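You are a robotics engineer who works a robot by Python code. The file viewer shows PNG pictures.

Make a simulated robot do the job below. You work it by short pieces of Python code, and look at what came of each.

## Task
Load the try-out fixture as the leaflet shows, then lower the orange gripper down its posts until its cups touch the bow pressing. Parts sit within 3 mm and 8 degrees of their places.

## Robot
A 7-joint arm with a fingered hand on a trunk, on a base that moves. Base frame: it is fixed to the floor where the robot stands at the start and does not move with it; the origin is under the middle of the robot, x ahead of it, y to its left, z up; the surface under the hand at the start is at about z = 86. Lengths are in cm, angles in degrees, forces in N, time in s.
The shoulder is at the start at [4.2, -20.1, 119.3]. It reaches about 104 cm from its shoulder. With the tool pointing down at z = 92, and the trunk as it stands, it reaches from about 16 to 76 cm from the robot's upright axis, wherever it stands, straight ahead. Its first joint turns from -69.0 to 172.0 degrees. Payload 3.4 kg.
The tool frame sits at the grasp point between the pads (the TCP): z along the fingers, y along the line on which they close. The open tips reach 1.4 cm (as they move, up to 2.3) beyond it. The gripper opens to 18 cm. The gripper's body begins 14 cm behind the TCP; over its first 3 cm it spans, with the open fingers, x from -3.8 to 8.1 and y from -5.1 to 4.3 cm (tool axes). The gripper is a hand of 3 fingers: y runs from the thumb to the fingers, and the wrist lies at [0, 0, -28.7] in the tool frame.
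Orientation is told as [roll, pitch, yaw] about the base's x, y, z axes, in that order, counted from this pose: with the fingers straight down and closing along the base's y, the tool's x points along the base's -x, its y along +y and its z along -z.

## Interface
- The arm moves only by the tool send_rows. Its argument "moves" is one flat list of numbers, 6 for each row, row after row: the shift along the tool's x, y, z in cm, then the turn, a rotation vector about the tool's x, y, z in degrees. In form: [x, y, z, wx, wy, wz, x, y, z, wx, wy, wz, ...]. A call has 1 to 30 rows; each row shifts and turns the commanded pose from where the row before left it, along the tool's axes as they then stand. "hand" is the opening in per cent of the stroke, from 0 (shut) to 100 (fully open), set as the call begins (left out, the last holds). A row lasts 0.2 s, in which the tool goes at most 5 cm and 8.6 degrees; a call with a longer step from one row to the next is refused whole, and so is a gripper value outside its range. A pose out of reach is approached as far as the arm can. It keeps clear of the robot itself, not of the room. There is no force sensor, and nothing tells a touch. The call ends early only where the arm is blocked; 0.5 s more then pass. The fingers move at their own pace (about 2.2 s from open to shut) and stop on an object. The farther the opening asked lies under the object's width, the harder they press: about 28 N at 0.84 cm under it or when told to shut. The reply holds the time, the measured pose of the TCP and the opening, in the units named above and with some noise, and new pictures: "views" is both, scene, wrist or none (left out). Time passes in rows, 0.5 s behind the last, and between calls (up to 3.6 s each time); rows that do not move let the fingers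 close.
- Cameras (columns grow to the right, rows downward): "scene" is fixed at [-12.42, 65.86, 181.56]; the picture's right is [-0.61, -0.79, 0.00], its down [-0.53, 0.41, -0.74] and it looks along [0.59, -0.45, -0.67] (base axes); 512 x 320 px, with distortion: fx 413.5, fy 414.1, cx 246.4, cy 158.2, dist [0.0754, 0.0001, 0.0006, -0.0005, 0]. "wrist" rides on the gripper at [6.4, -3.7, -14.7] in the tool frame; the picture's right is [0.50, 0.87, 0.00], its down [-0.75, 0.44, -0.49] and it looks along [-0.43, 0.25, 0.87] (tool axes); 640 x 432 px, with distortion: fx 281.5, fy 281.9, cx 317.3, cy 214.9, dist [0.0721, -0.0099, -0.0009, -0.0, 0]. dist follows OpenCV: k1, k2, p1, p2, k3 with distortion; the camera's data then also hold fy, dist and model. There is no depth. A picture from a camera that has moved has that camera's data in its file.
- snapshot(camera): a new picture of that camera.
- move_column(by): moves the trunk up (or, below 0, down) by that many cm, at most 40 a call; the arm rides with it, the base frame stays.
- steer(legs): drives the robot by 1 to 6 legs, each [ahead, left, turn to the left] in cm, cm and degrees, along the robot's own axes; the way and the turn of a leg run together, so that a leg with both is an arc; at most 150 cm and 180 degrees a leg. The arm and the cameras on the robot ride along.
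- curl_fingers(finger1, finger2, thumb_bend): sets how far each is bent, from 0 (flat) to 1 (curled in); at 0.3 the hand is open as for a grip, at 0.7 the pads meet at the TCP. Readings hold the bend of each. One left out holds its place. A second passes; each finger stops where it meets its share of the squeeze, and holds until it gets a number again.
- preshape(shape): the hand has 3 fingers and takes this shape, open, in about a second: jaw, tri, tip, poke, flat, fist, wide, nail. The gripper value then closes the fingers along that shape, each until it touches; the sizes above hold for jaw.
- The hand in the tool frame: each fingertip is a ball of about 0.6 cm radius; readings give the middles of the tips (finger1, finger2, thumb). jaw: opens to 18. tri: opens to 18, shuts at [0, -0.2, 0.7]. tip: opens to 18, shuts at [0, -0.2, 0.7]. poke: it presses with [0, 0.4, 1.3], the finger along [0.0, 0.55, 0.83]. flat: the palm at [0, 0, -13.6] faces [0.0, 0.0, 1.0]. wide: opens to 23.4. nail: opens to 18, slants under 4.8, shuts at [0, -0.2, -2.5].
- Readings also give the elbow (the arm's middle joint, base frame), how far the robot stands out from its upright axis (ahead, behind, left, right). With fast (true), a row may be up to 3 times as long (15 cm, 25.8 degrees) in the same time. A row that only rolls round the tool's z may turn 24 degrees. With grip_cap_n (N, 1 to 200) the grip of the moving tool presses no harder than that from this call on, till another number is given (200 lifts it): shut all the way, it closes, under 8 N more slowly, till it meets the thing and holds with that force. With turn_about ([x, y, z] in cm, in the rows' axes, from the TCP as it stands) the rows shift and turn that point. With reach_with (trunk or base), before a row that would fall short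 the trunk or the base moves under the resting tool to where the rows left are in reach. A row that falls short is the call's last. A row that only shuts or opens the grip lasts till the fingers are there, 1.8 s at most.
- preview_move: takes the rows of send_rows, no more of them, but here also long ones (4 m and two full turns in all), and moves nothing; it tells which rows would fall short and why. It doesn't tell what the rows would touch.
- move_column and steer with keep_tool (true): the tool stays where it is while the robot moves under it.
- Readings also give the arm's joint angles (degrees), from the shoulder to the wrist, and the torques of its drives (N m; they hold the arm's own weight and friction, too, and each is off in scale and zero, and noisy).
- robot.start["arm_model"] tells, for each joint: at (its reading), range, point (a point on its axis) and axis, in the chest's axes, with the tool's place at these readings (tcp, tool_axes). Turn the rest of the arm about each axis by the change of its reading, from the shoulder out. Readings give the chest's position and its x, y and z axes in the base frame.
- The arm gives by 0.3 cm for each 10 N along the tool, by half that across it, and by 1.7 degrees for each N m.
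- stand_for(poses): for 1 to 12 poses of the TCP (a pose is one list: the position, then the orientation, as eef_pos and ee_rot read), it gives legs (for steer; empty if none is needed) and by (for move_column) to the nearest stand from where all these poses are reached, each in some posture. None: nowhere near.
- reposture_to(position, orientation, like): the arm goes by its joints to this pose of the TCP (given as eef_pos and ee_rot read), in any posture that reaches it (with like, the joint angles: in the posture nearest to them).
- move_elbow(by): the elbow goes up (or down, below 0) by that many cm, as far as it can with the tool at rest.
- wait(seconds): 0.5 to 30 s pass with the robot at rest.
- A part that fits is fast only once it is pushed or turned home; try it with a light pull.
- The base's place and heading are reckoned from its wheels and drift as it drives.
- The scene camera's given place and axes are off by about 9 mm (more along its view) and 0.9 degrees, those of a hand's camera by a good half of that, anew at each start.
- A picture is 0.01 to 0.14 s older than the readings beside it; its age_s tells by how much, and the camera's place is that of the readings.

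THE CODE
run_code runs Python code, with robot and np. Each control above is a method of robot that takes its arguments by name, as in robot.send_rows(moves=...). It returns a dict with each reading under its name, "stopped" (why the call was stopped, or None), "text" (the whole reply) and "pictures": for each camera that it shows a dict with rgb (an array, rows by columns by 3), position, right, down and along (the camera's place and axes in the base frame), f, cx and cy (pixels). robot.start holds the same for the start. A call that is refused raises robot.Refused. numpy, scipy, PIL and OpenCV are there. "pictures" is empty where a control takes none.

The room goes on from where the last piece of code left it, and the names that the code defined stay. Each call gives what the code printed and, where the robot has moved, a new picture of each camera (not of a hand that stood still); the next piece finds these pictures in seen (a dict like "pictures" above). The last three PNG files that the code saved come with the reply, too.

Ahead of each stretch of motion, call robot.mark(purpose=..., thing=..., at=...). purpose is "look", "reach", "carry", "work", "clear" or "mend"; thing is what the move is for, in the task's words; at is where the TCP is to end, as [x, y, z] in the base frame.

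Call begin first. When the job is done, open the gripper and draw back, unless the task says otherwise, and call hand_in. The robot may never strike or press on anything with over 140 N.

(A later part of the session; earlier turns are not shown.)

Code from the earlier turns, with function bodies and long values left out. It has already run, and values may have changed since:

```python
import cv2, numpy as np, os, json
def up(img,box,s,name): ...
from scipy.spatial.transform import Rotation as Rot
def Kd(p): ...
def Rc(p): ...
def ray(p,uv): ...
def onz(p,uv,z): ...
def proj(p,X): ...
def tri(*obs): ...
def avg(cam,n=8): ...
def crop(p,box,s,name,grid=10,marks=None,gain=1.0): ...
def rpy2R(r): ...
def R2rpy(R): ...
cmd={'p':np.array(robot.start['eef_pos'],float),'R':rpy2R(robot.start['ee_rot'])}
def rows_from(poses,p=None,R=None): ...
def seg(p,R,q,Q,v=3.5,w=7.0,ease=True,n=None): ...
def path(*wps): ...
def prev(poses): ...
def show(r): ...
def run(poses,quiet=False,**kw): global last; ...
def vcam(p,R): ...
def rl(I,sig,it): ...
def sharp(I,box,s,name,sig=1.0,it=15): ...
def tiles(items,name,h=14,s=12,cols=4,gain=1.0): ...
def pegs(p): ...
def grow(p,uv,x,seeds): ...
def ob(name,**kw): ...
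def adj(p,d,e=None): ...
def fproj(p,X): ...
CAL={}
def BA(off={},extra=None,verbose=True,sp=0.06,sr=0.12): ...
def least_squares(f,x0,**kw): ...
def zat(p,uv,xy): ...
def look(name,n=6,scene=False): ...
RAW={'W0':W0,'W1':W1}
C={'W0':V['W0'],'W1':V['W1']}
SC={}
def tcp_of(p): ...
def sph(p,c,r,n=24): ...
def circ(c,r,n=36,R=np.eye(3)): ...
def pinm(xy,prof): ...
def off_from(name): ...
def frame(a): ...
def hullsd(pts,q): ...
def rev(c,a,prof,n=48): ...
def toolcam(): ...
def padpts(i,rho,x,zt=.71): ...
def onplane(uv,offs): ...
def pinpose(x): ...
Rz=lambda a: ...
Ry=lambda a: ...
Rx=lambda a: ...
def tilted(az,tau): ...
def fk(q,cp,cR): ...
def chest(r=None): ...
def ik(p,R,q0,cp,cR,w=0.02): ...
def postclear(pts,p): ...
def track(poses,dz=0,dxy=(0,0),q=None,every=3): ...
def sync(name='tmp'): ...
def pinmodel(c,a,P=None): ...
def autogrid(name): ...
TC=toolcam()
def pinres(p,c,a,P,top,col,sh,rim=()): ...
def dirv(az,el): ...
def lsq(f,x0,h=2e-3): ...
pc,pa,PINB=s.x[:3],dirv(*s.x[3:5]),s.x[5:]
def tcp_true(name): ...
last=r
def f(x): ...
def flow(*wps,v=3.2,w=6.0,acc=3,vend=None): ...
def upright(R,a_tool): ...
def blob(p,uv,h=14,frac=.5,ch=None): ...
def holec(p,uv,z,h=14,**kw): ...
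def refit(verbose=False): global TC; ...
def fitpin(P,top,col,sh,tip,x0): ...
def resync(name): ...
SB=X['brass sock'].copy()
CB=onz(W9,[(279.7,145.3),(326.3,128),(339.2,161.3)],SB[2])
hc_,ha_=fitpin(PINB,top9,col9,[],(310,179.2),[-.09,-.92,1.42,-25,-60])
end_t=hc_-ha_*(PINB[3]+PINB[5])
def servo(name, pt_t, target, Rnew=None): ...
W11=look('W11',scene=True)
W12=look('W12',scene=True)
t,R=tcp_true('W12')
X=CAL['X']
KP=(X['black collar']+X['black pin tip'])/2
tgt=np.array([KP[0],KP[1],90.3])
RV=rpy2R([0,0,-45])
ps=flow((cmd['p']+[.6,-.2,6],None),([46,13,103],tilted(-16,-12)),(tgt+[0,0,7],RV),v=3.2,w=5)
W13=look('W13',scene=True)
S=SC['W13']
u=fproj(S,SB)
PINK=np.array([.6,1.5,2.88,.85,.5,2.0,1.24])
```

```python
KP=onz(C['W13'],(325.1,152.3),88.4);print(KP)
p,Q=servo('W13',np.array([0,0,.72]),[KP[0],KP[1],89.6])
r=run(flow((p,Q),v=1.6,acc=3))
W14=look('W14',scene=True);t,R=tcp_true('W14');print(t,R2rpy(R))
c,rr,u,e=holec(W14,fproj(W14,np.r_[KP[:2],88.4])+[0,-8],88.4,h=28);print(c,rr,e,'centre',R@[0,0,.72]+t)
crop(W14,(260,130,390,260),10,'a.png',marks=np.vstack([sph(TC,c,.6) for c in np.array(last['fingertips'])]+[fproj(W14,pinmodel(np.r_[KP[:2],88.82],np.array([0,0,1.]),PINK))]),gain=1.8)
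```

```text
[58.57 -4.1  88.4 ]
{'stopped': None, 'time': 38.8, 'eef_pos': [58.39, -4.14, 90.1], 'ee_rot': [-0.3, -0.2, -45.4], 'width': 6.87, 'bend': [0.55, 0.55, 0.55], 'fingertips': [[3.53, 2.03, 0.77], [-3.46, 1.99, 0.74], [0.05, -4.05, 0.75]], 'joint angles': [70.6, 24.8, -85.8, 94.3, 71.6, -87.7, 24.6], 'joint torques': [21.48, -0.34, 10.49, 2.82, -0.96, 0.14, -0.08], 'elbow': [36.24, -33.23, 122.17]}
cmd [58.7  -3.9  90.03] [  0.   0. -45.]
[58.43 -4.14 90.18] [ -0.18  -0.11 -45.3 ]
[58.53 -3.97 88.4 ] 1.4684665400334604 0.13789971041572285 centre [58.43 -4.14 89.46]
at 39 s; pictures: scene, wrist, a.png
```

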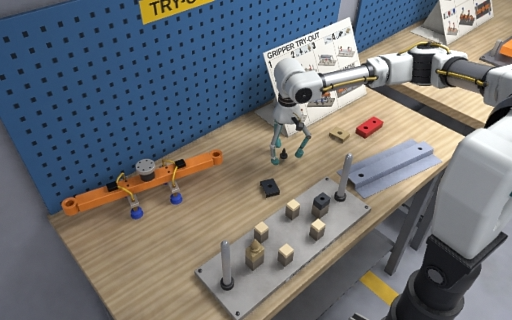

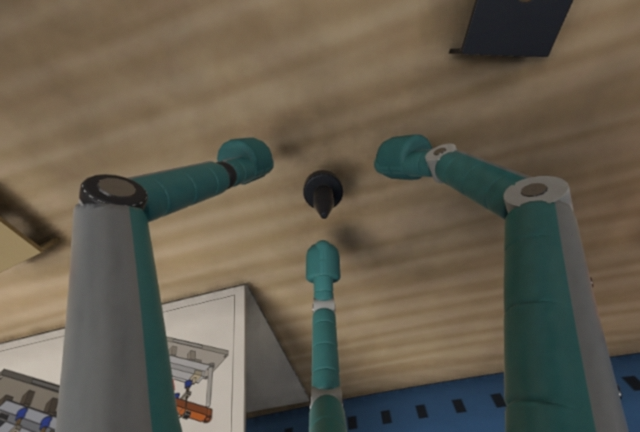

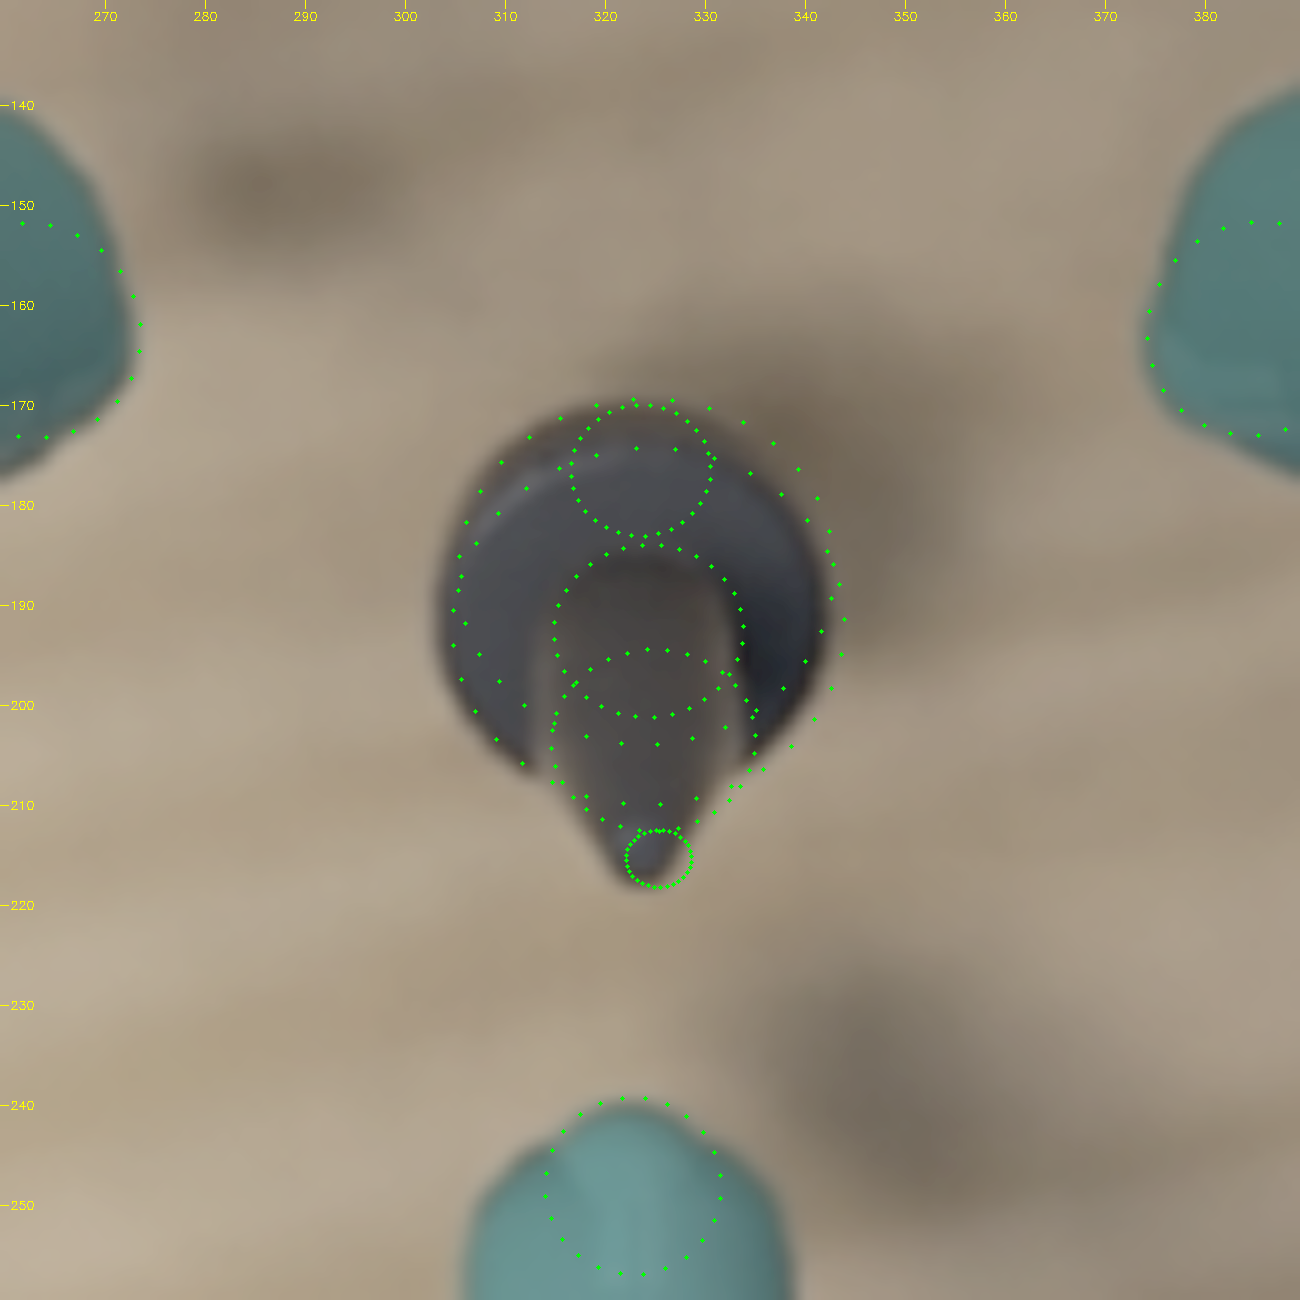

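```python
topk=[(313.3,200),(314,207.5),(318,213),(321.5,217.5),(324,218.5),(326.5,216),(330,210.5),(333,206),(333,197),(323,185)]
colk=[(322.5,170),(313,172.7),(306,180),(303,190),(305,199.5),(310,205),(337,202.5),(341,196),(342,189),(339,179.5),(332,172.5)]
def f(x):
    c,a=x[:3],Rot.from_rotvec([x[3],x[4],0],degrees=True).apply([0,0,-1.]);P=PINK.copy();P[1]=x[5]
    return np.r_[pinres(TC,c,a,P,topk,colk,[]),x[3:5]/.3]
s=lsq(f,[0,0,1.4,0.01,0.01,1.5]);print(s.x,s.fun.round(1))
print(np.array(last['fingertips']).mean(0))
```

```text
[-0.26  0.12  1.66  0.01  0.03  1.52] [-0.1 -0.   0.   0.1  0.5 -0.2 -0.2  0.3  0.6 -0.5  0.1 -0.1 -0.2  0.6  0.  -0.5 -0.9 -0.4  0.5 -0.  -0.   0.   0.1]
[ 0.04 -0.01  0.75]
at 39 s; pictures: none, as the robot has not moved
```

```python
p=cmd['p']+cmd['R']@np.array([-.17,.07,-.05])
r=run([(p,cmd['R'])]+[(p,cmd['R'])]*2,hand=0,grip_cap_n=6)
print(r['text'])
r=run([(p,cmd['R'])],hand=0)
W15=look('W15',scene=True)
crop(W15,(260,130,390,260),10,'a.png',marks=np.vstack([sph(TC,c,.6) for c in np.array(last['fingertips'])]),gain=1.8)
u=fproj(SC['W15'],KP);crop(SC['W15'],(u[0]-25,u[1]-30,u[0]+25,u[1]+15),22,'b.png')
```

```text
{'stopped': None, 'time': 39.9, 'eef_pos': [58.49, -4.19, 90.11], 'ee_rot': [-0.3, -0.2, -45.4], 'width': 3.95, 'bend': [0.61, 0.61, 0.61], 'fingertips': [[2.28, 1.25, 0.69], [-2.3, 1.29, 0.73], [-0.02, -2.64, 0.7]], 'joint angles': [70.7, 24.7, -85.7, 93.8, 71.6, -87.6, 24.3], 'joint torques': [22.36, 0.48, 10.62, 2.33, -0.81, 0.02, -0.12], 'elbow': [36.24, -33.23, 122.17]}
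cmd [58.87 -3.97 90.08] [  0.   0. -45.]
time: 39.9
eef_pos: [58.49, -4.19, 90.11]
ee_rot: [-0.3, -0.2, -45.4]
width: 3.95
shape: jaw
bend: [0.61, 0.61, 0.61]
fingertips: [[2.28, 1.25, 0.69], [-2.3, 1.29, 0.73], [-0.02, -2.64, 0.7]]
joint angles: [70.7, 24.7, -85.7, 93.8, 71.6, -87.6, 24.3]
joint torques: [22.36, 0.48, 10.62, 2.33, -0.81, 0.02, -0.12]
elbow: [36.24, -33.23, 122.17]
joints allow a turn about the tool's z of: [170.0, -190.0]
trunk travel left (down, up): [-44.3, 9.9]
robot x, y, heading: [0.3, 0.32, -0.0]
stands out: [65.9, 25.6, 23.8, 40.6]
chest position: [0.65, -0.48, 133.79]
chest axes: [[1.0, 0.0, -0.0087], [0.0, 1.0, 0.003], [0.0087, -0.003, 1.0]]
{'stopped': None, 'time': 40.9, 'eef_pos': [58.67, -4.43, 90.24], 'ee_rot': [-0.3, -0.3, -45.4], 'width': 0.8, 'bend': [0.67, 0.67, 0.69], 'fingertips': [[1.06, 0.73, 0.77], [-1.04, 0.65, 0.84], [0.07, -1.13, 0.8]], 'joint angles': [70.7, 24.7, -85.7, 93.8, 71.6, -87.7, 24.3], 'joint torques': [22.31, 0.46, 10.52, 2.61, -0.68, 0.17, -0.15], 'elbow': [36.24, -33.23, 122.17]}
cmd [58.87 -3.97 90.08] [  0.   0. -45.]
at 41 s; pictures: scene, wrist, a.png, b.png
```

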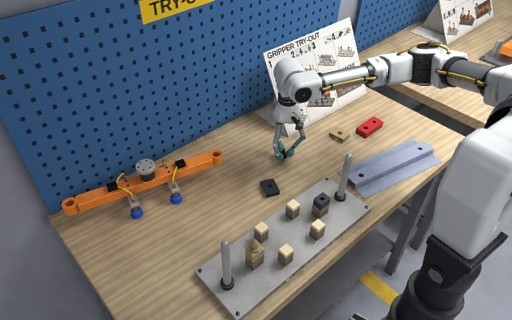

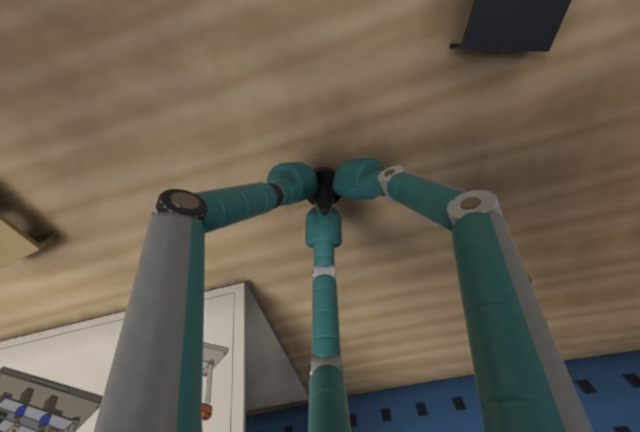

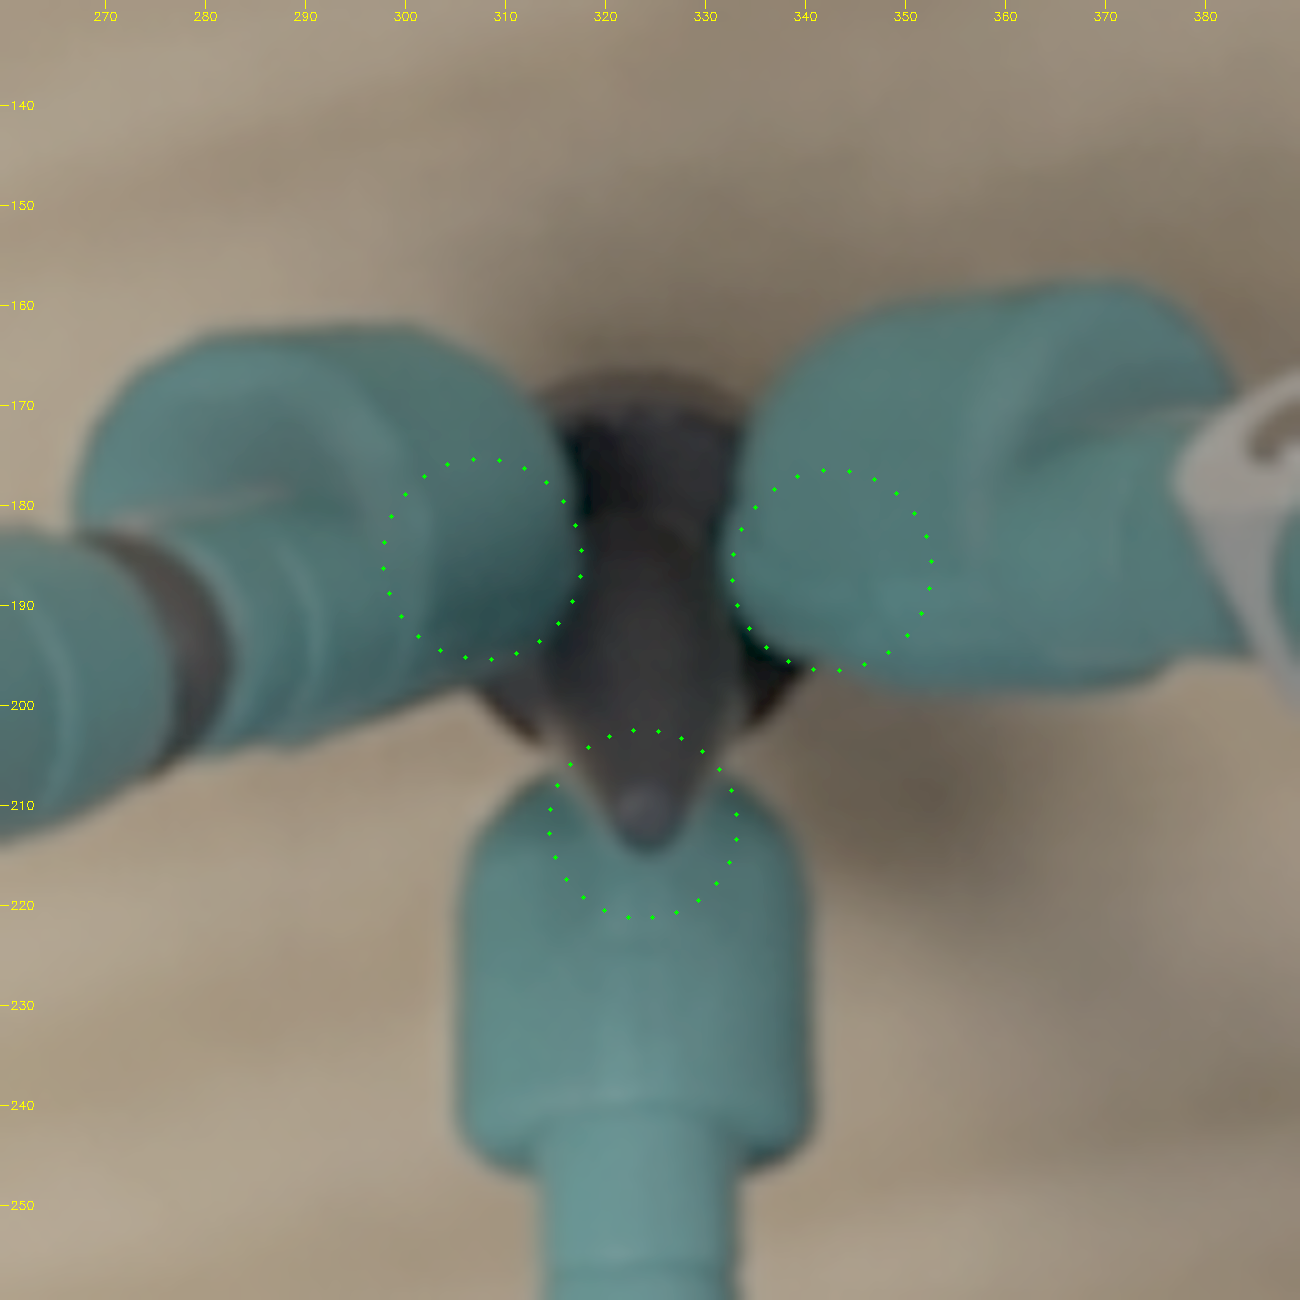

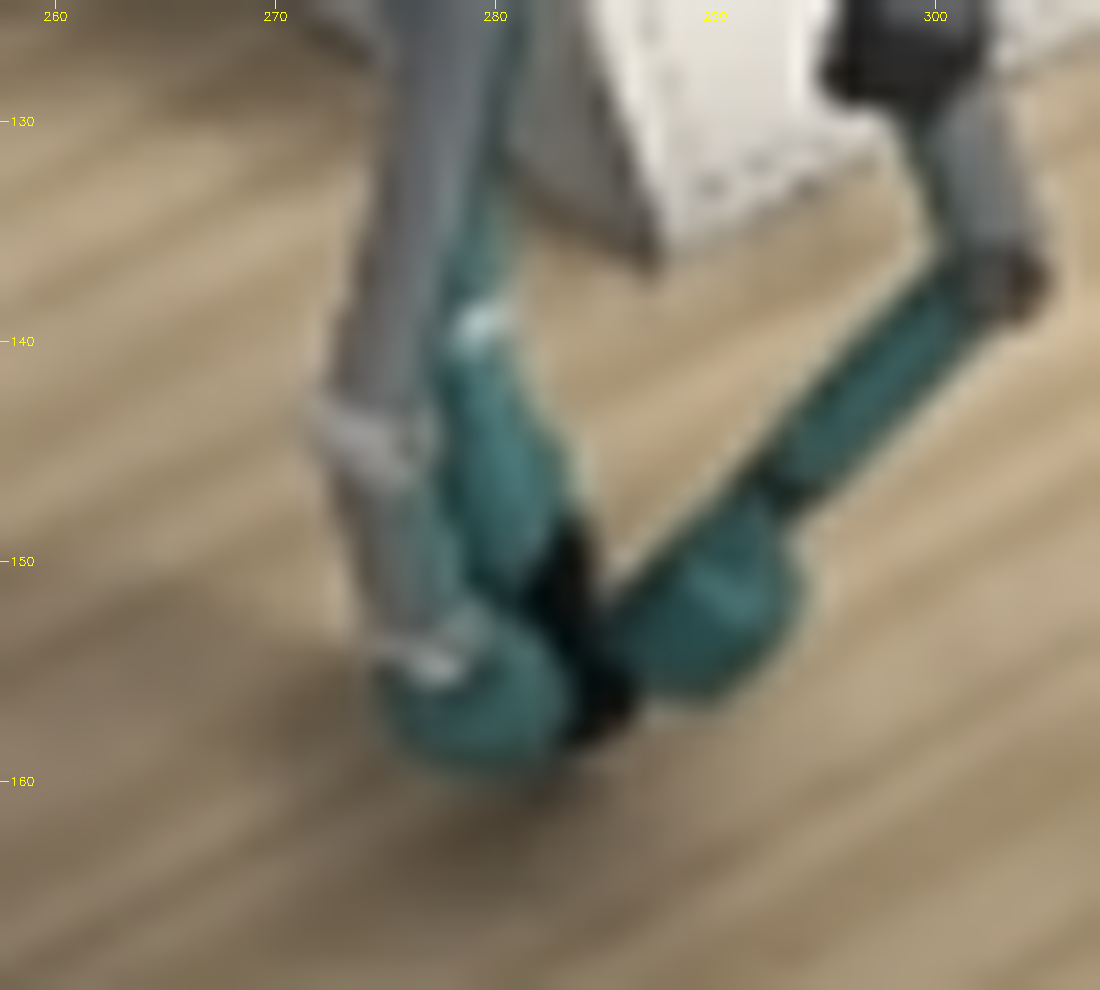

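```python
X=CAL['X'];SK=X['black sock'].copy();print(SK)
o=np.mean([tcp_true(k)[0]-RAW[k]['cmd'][0] for k in('W14','W15')],0);print(o)
tg=SK+[0,0,3.0+4.35]-o
robot.mark(purpose='carry',thing='black pin',at=[float(x) for x in SK+[0,0,2.3]])
r=run(flow((cmd['p']+[-.3,.1,5],None),([47,3,102.5],None),(tg,None),v=2.8,acc=4),grip_cap_n=10)
W16=look('W16',scene=True);t,R=tcp_true('W16');print(t,R2rpy(R))
crop(W16,(260,110,390,240),10,'a.png',marks=fproj(W16,circ(SK,.6)),gain=2)
u=fproj(SC['W16'],SK);crop(SC['W16'],(u[0]-25,u[1]-35,u[0]+25,u[1]+12),22,'b.png',gain=1.4)
```

```text
[34.55  3.27 94.25]
[-0.21 -0.14  0.17]
{'stopped': None, 'time': 44.5, 'eef_pos': [34.32, 3.16, 101.39], 'ee_rot': [-0.3, -0.3, -45.4], 'width': 0.95, 'bend': [0.68, 0.69, 0.68], 'fingertips': [[0.9, 0.55, 0.67], [-0.77, 0.53, 0.72], [-0.02, -0.93, 0.56]], 'joint angles': [78.4, 23.8, -86.1, 136.5, 81.8, -97.8, 67.2], 'joint torques': [17.05, -0.94, 9.7, 1.69, -0.92, 0.04, -0.14], 'elbow': [37.93, -33.03, 125.92]}
cmd [ 34.76   3.4  101.43] [  0.   0. -45.]
[ 34.29   3.28 101.35] [ -0.14  -0.23 -45.27]
at 45 s; pictures: scene, wrist, a.png, b.png
```

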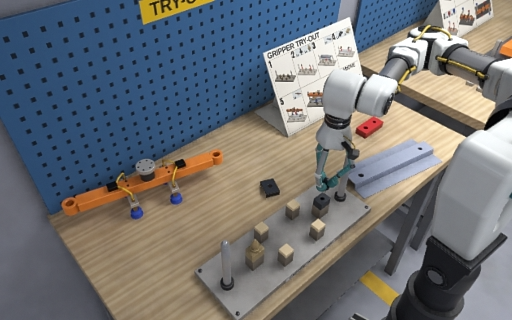

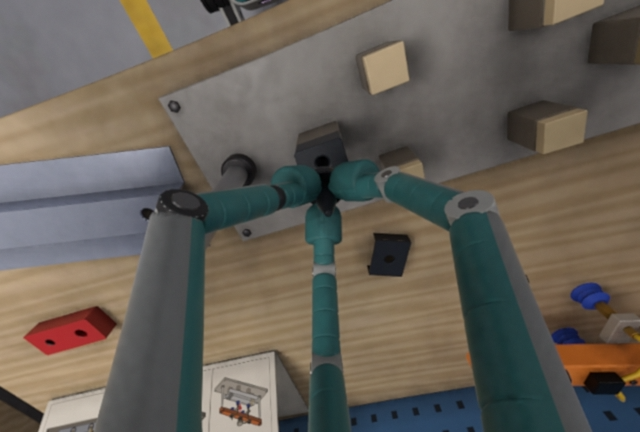

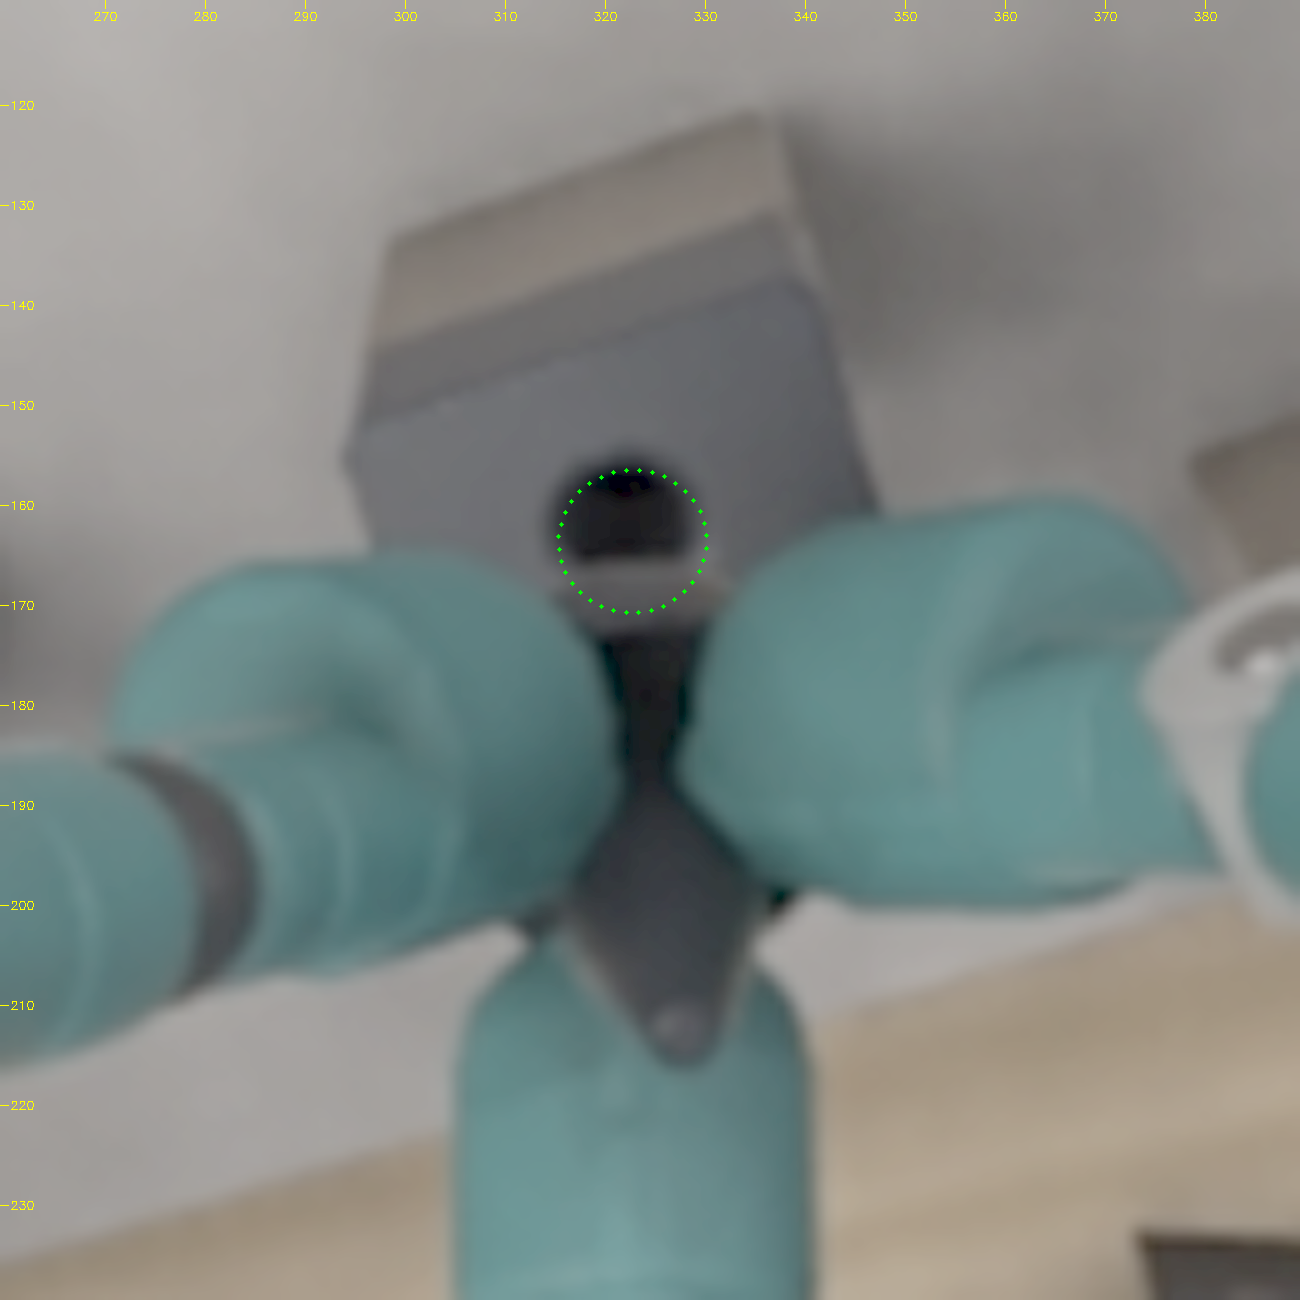

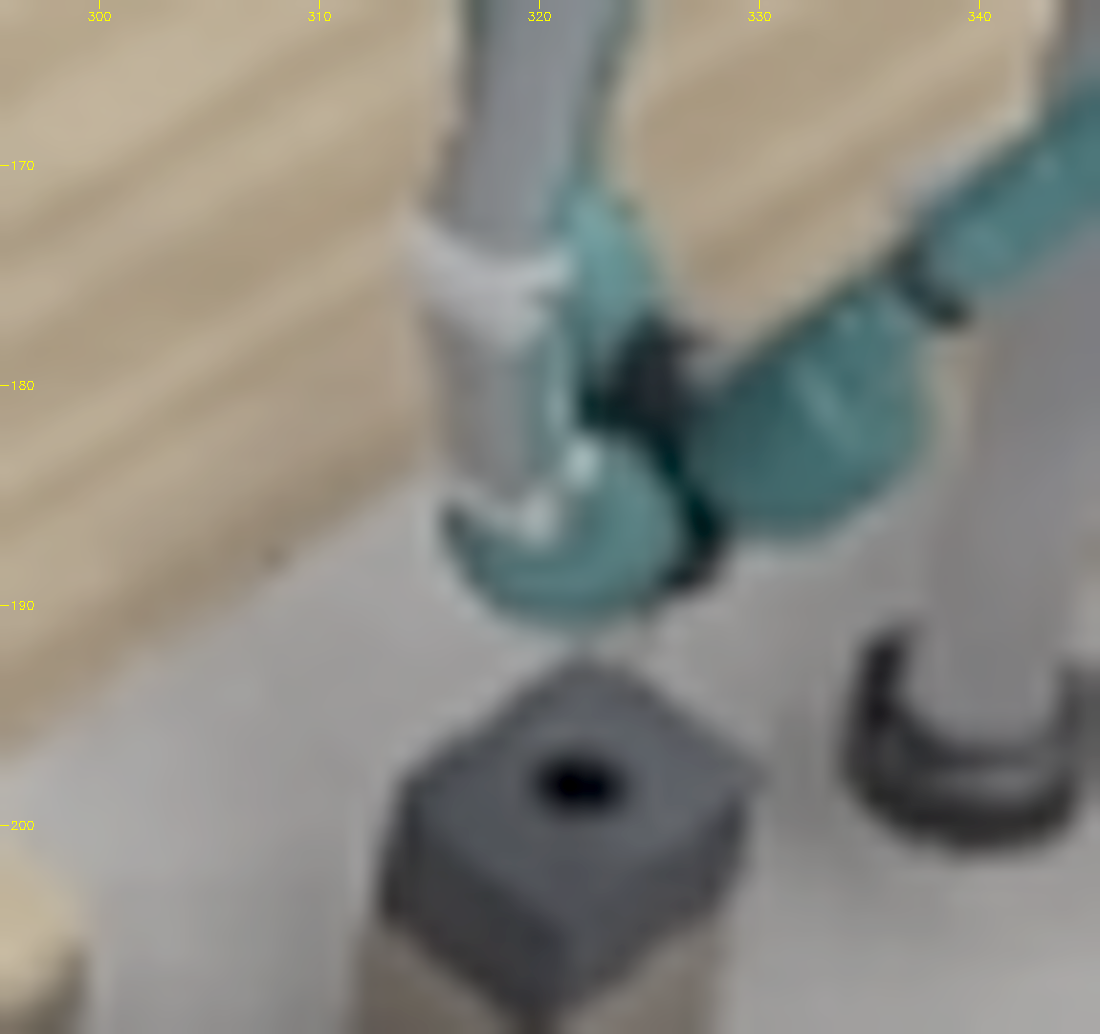

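```python
W16=look('W16',n=20,scene=True)
topk=[(315,202.3),(319.5,209),(324.5,215),(328,216.7),(331.2,215),(333,210),(335.3,203.5)]
colk=[(322,165.3),(317,166),(328,166.2),(310,201.7),(312.5,203.5),(336,203.3),(339.3,200)]
rimk=[(322,172.7),(327,172.7)]
ftc=np.array(last['fingertips']).mean(0)
def f(x,P=PINK):
    c,a=x[:3],Rot.from_rotvec([x[3],x[4],0],degrees=True).apply([0,0,-1.])
    d=ftc-c;d=d-(d@a)*a
    return np.r_[pinres(TC,c,a,P,topk,colk,[],rimk),d/.1]
s=lsq(f,[0,0,1.4,1,1]);print(s.x,s.fun.round(1),np.sqrt(np.diag(np.linalg.inv(s.jac.T@s.jac)))*.5)
kc,ka=s.x[:3],Rot.from_rotvec([s.x[3],s.x[4],0],degrees=True).apply([0,0,-1.]);print(ka,kc-ka*2.85)
crop(W16,(295,145,355,225),16,'a.png',marks=fproj(TC,pinmodel(kc,ka,PINK)),gain=2)
crop(W16,(295,145,355,225),16,'c.png',gain=2)
t,R=tcp_true('W16');S=SC['W16']
u=fproj(S,SK);crop(S,(u[0]-15,u[1]-27,u[0]+15,u[1]+8),30,'b.png',gain=1.4,marks=fproj(S,pinmodel(R@kc+t,R@ka,PINK)))
```

```text
[0.09 0.03 1.4  3.65 1.74] [ 0.6 -0.3 -0.5 -0.5  0.4  0.1 -0.3  0.7  1.1  0.1  0.1  0.1  0.6  0.2 -0.9 -1.  -0.3 -0.3 -0. ] [0.03 0.02 0.07 0.58 0.46]
[-0.03  0.06 -1.  ] [ 0.18 -0.15  4.24]
at 45 s; pictures: a.png, c.png, b.png
```

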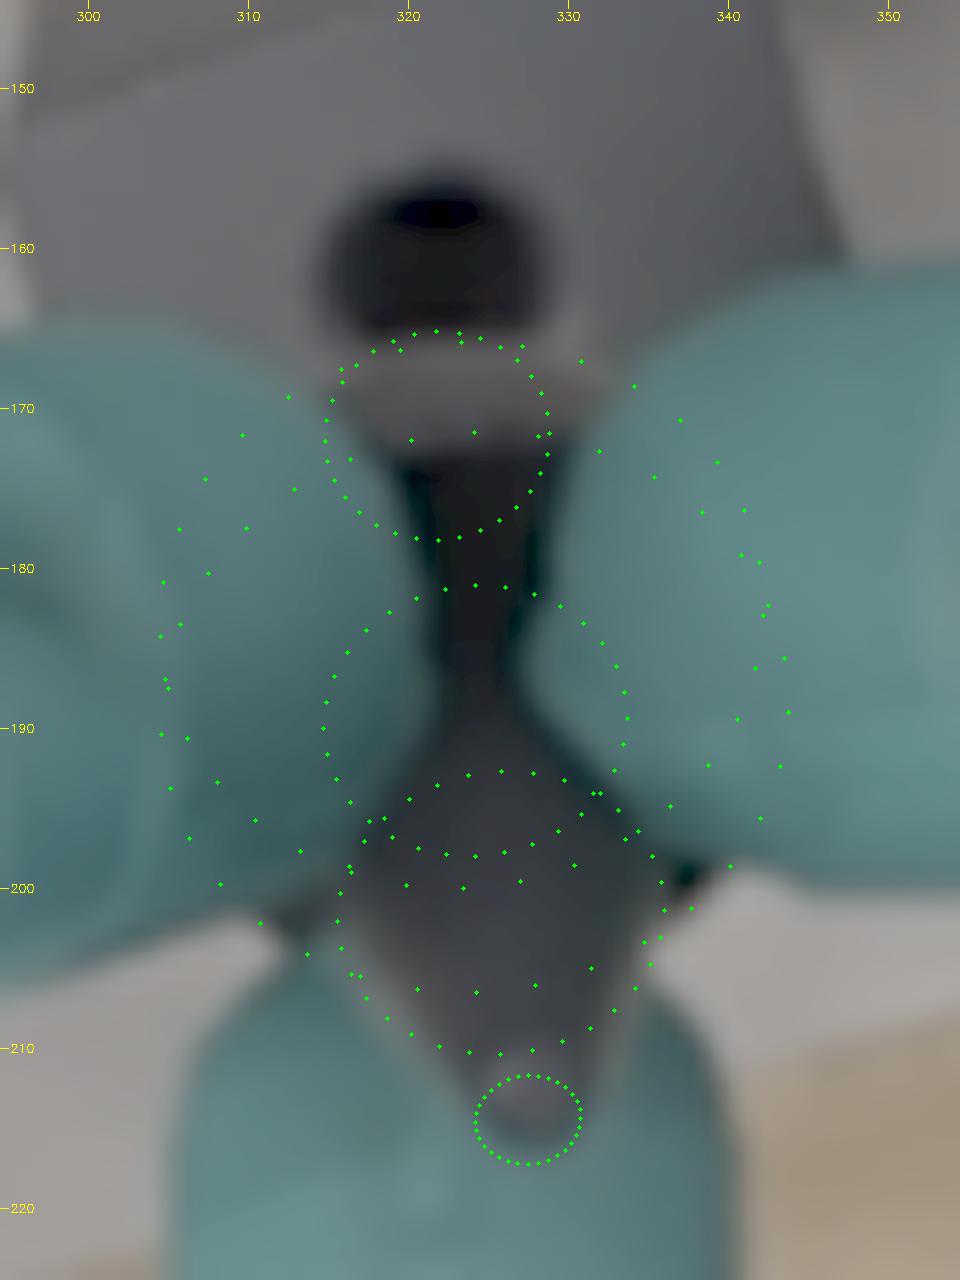

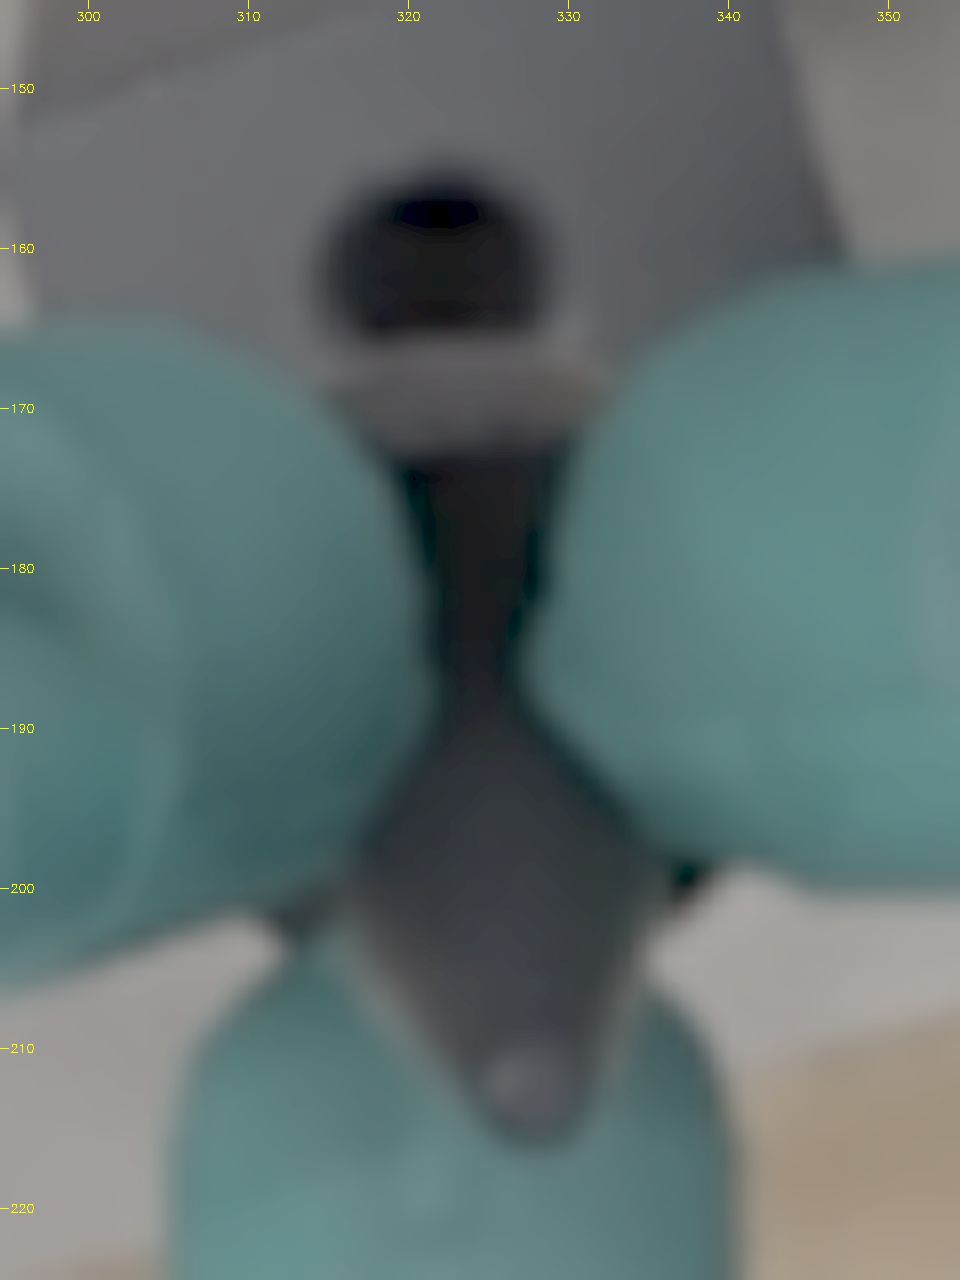

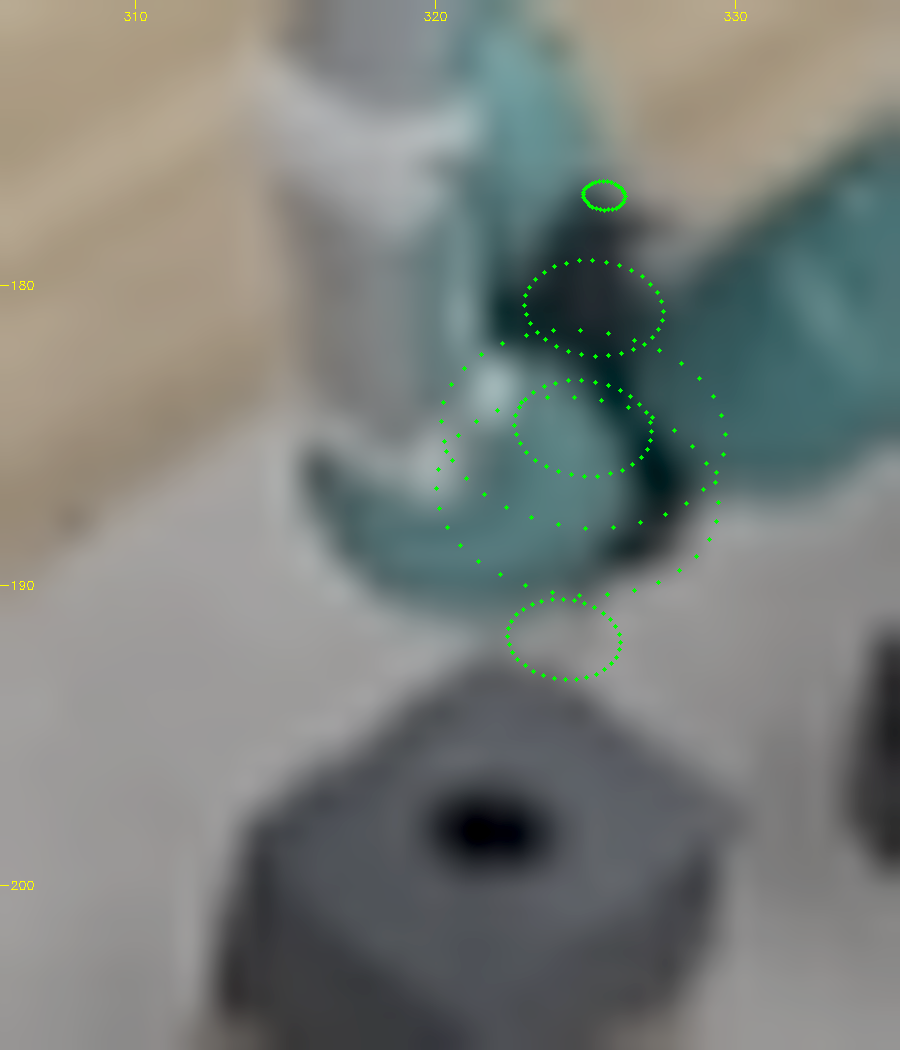

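```python
HK=onz(W16,(321.8,162.2),SK[2]);print(HK,SK)
kend=kc-ka*2.85
t,R=tcp_true('W16');print('end',R@kend+t)
p,Q=servo('W16',kend,HK+[0,0,.45],upright(R,ka))
r=run(flow((p,Q),v=.9,w=2,acc=2))
W17=look('W17',n=12,scene=True);t,R=tcp_true('W17');print('end',R@kend+t,'axis',R@ka*100)
def ortho(p,c,z,h=3,res=.04):
    g=np.arange(-h,h+1e-6,res);XX,YY=np.meshgrid(c[0]-g,c[1]-g,indexing='ij')
    uv=fproj(p,np.stack([XX,YY,np.full_like(XX,z)],-1)).astype(np.float32)
    return cv2.remap(p['rgb'],uv[...,0],uv[...,1],cv2.INTER_CUBIC)
def shift(pa,pb,c,z,h=.8,m=.6,res=.02):
    # where a flat feature at c in view pa is found in view pb (world xy offset)
    A=ortho(pa,c,z,h,res).astype(np.float32);B=ortho(pb,c,z,h+m,res).astype(np.float32)
    M=cv2.matchTemplate(B,A,cv2.TM_CCOEFF_NORMED);iy,ix=np.unravel_index(M.argmax(),M.shape);k=(M.shape[0]-1)/2
    return np.array([-(iy-k)*res,-(ix-k)*res]),round(float(M.max()),2)
CK=onz(W16,[(293.7,154.7),(340,136.5)],SK[2]);print(CK-HK)
for c,z in[(CK[0],SK[2]),(CK[1],SK[2]),(X['scr R near'],88),(X['plate screw'],88.05)]: print(c,shift(W16,W17,c,z,h=.6))
crop(W17,(270,130,380,230),12,'a.png',marks=np.vstack([fproj(TC,pinmodel(kc,ka,PINK)),fproj(W17,CK)]),gain=2)
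u=fproj(SC['W17'],SK);crop(SC['W17'],(u[0]-15,u[1]-27,u[0]+15,u[1]+8),30,'b.png',gain=1.4)
```

```text
[34.4   3.22 94.25] [34.55  3.27 94.25]
end [34.06  3.28 97.1 ]
{'stopped': None, 'time': 45.8, 'eef_pos': [34.6, 2.95, 99.19], 'ee_rot': [3.1, -1.8, -45.4], 'width': 0.95, 'bend': [0.68, 0.69, 0.68], 'fingertips': [[0.9, 0.55, 0.67], [-0.77, 0.53, 0.72], [-0.02, -0.93, 0.56]], 'joint angles': [76.2, 25.1, -89.8, 138.7, 73.4, -96.4, 67.9], 'joint torques': [16.56, 0.23, 9.05, 1.64, -0.98, 0.14, -0.11], 'elbow': [37.21, -33.8, 124.3]}
cmd [34.83  3.23 99.03] [  3.79  -1.52 -45.05]
end [34.75  3.33 94.87] axis [  0.26   0.35 100.  ]
[[-1.19 -2.    0.  ]
 [-1.6   1.88  0.  ]]
[33.21  1.22 94.25] (array([0.04, 0.16]), 0.99)
[32.8   5.1  94.25] (array([-0.08,  0.06]), 0.77)
[27.89 -9.11 87.94] (array([0.16, 0.2 ]), 0.98)
[42.71 -8.11 88.05] (array([0.12, 0.22]), 0.99)
at 46 s; pictures: scene, wrist, a.png, b.png
```

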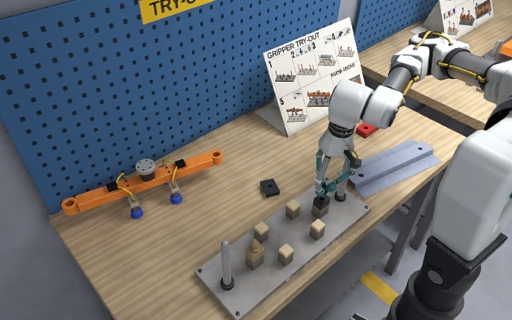

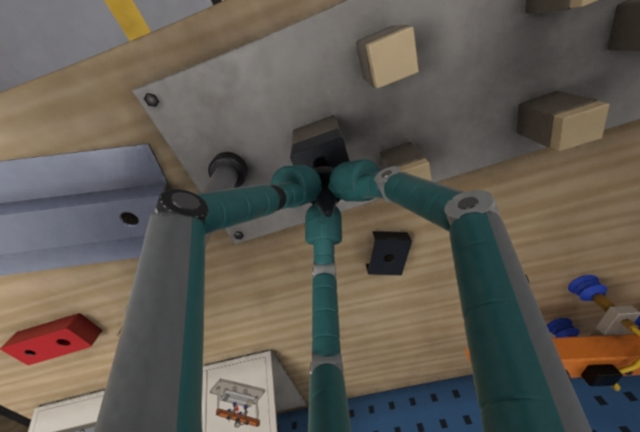

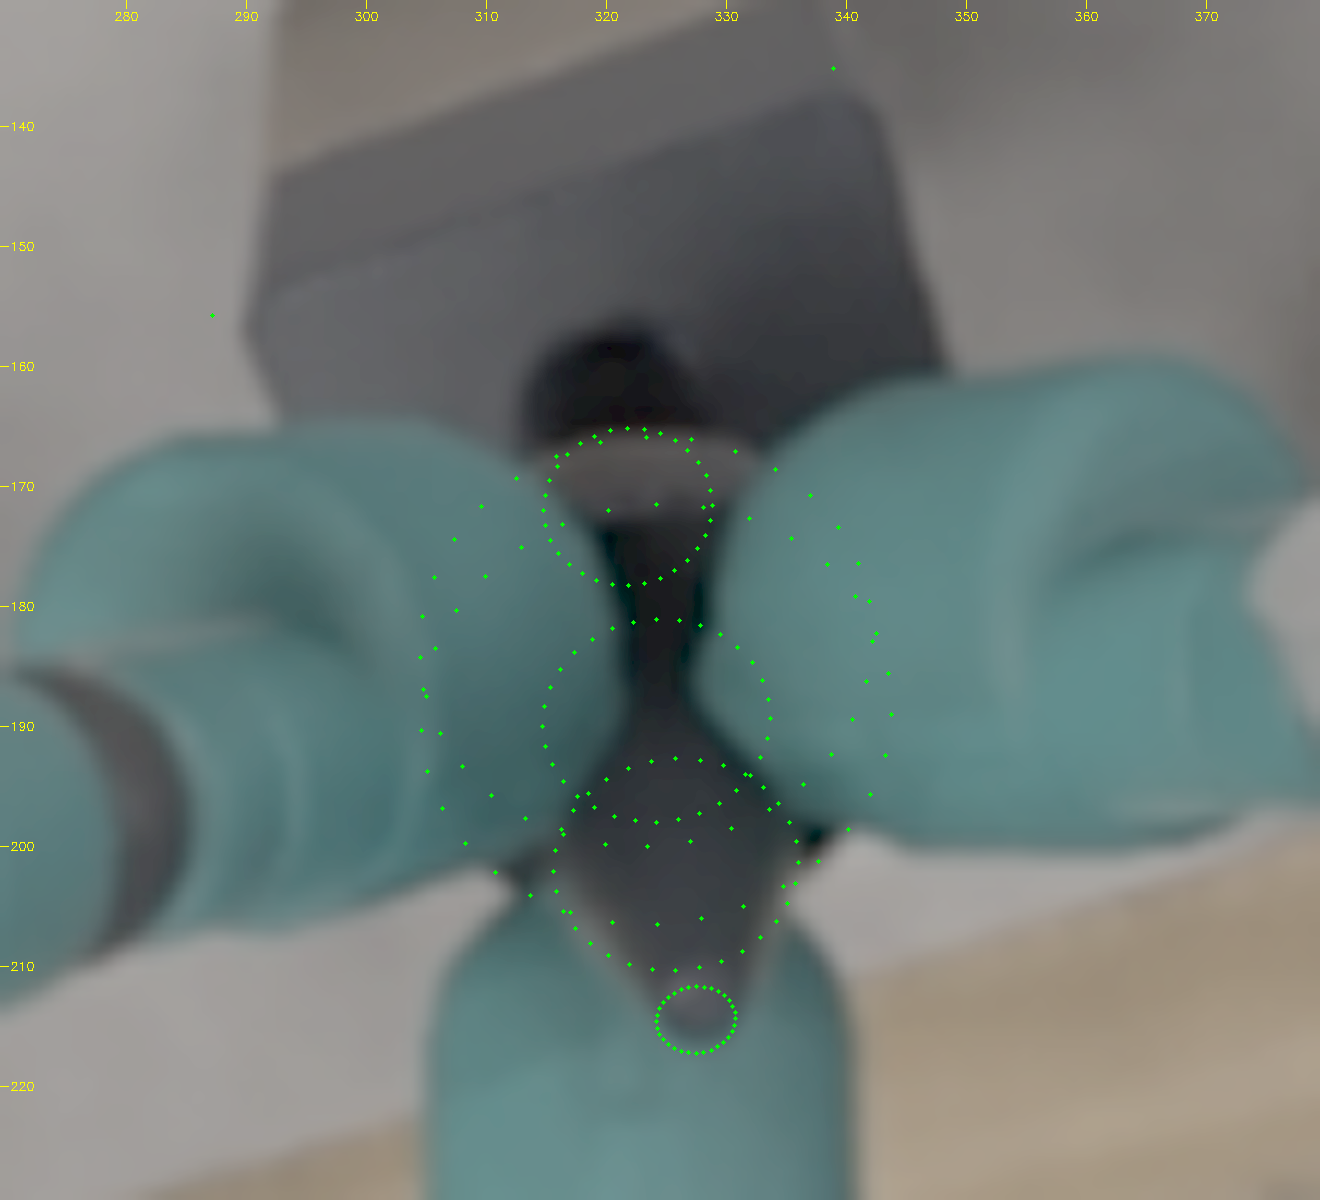

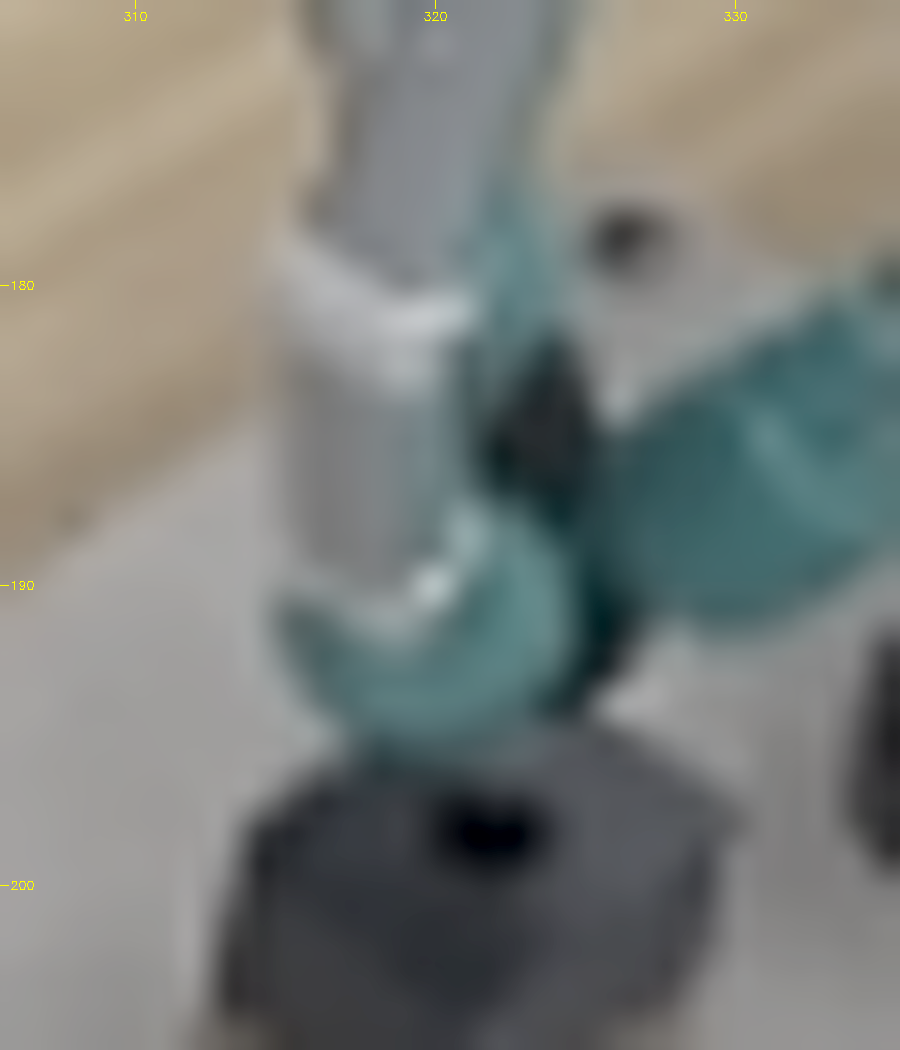

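```python
H2=onz(W17,(320.8,164.3),SK[2]);print(H2)
Hm=(H2+HK+[.06,.17,0])/2
p,Q=servo('W17',kend,Hm+[0,0,.45]);print(p-cmd['p'])
r=run([(p,Q),(p,Q)]+seg(p,Q,p+[0,0,-1.15],Q,v=.35))
W18=look('W18',n=12,scene=True);t,R=tcp_true('W18');print('end',R@kend+t,'axis',R@ka*100)
for c,z in[(CK[0],SK[2]),(CK[1],SK[2]),(X['scr R near'],88),(X['plate screw'],88.05)]: print(c,shift(W16,W18,c,z,h=.6))
crop(W18,(270,130,380,230),12,'a.png',marks=np.vstack([fproj(TC,pinmodel(kc,ka,PINK)),fproj(W18,CK)]),gain=2)
u=fproj(SC['W18'],SK);crop(SC['W18'],(u[0]-15,u[1]-27,u[0]+15,u[1]+8),30,'b.png',gain=1.4)
```

```text
[34.5   3.36 94.25]
[-0.27  0.04 -0.17]
{'stopped': None, 'time': 47.6, 'eef_pos': [34.19, 3.12, 97.91], 'ee_rot': [3.1, -1.8, -45.4], 'width': 0.85, 'bend': [0.68, 0.69, 0.68], 'fingertips': [[0.9, 0.55, 0.67], [-0.86, 0.41, 0.66], [-0.03, -0.94, 0.74]], 'joint angles': [74.8, 25.0, -91.4, 138.6, 70.9, -95.9, 68.1], 'joint torques': [16.65, -0.2, 9.32, 2.47, -1.05, 0.13, -0.18], 'elbow': [37.17, -33.33, 123.76]}
cmd [34.56  3.28 97.72] [  3.79  -1.52 -45.05]
end [34.41  3.26 93.65] axis [  0.22   0.34 100.  ]
[33.21  1.22 94.25] (array([-0.6,  0.3]), 0.83)
[32.8   5.1  94.25] (array([-0.42, -0.16]), 0.74)
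[27.89 -9.11 87.94] (array([ 0.2 , -0.06]), 0.98)
[42.71 -8.11 88.05] (array([ 0.28, -0.04]), 0.99)
at 48 s; pictures: scene, wrist, a.png, b.png
```

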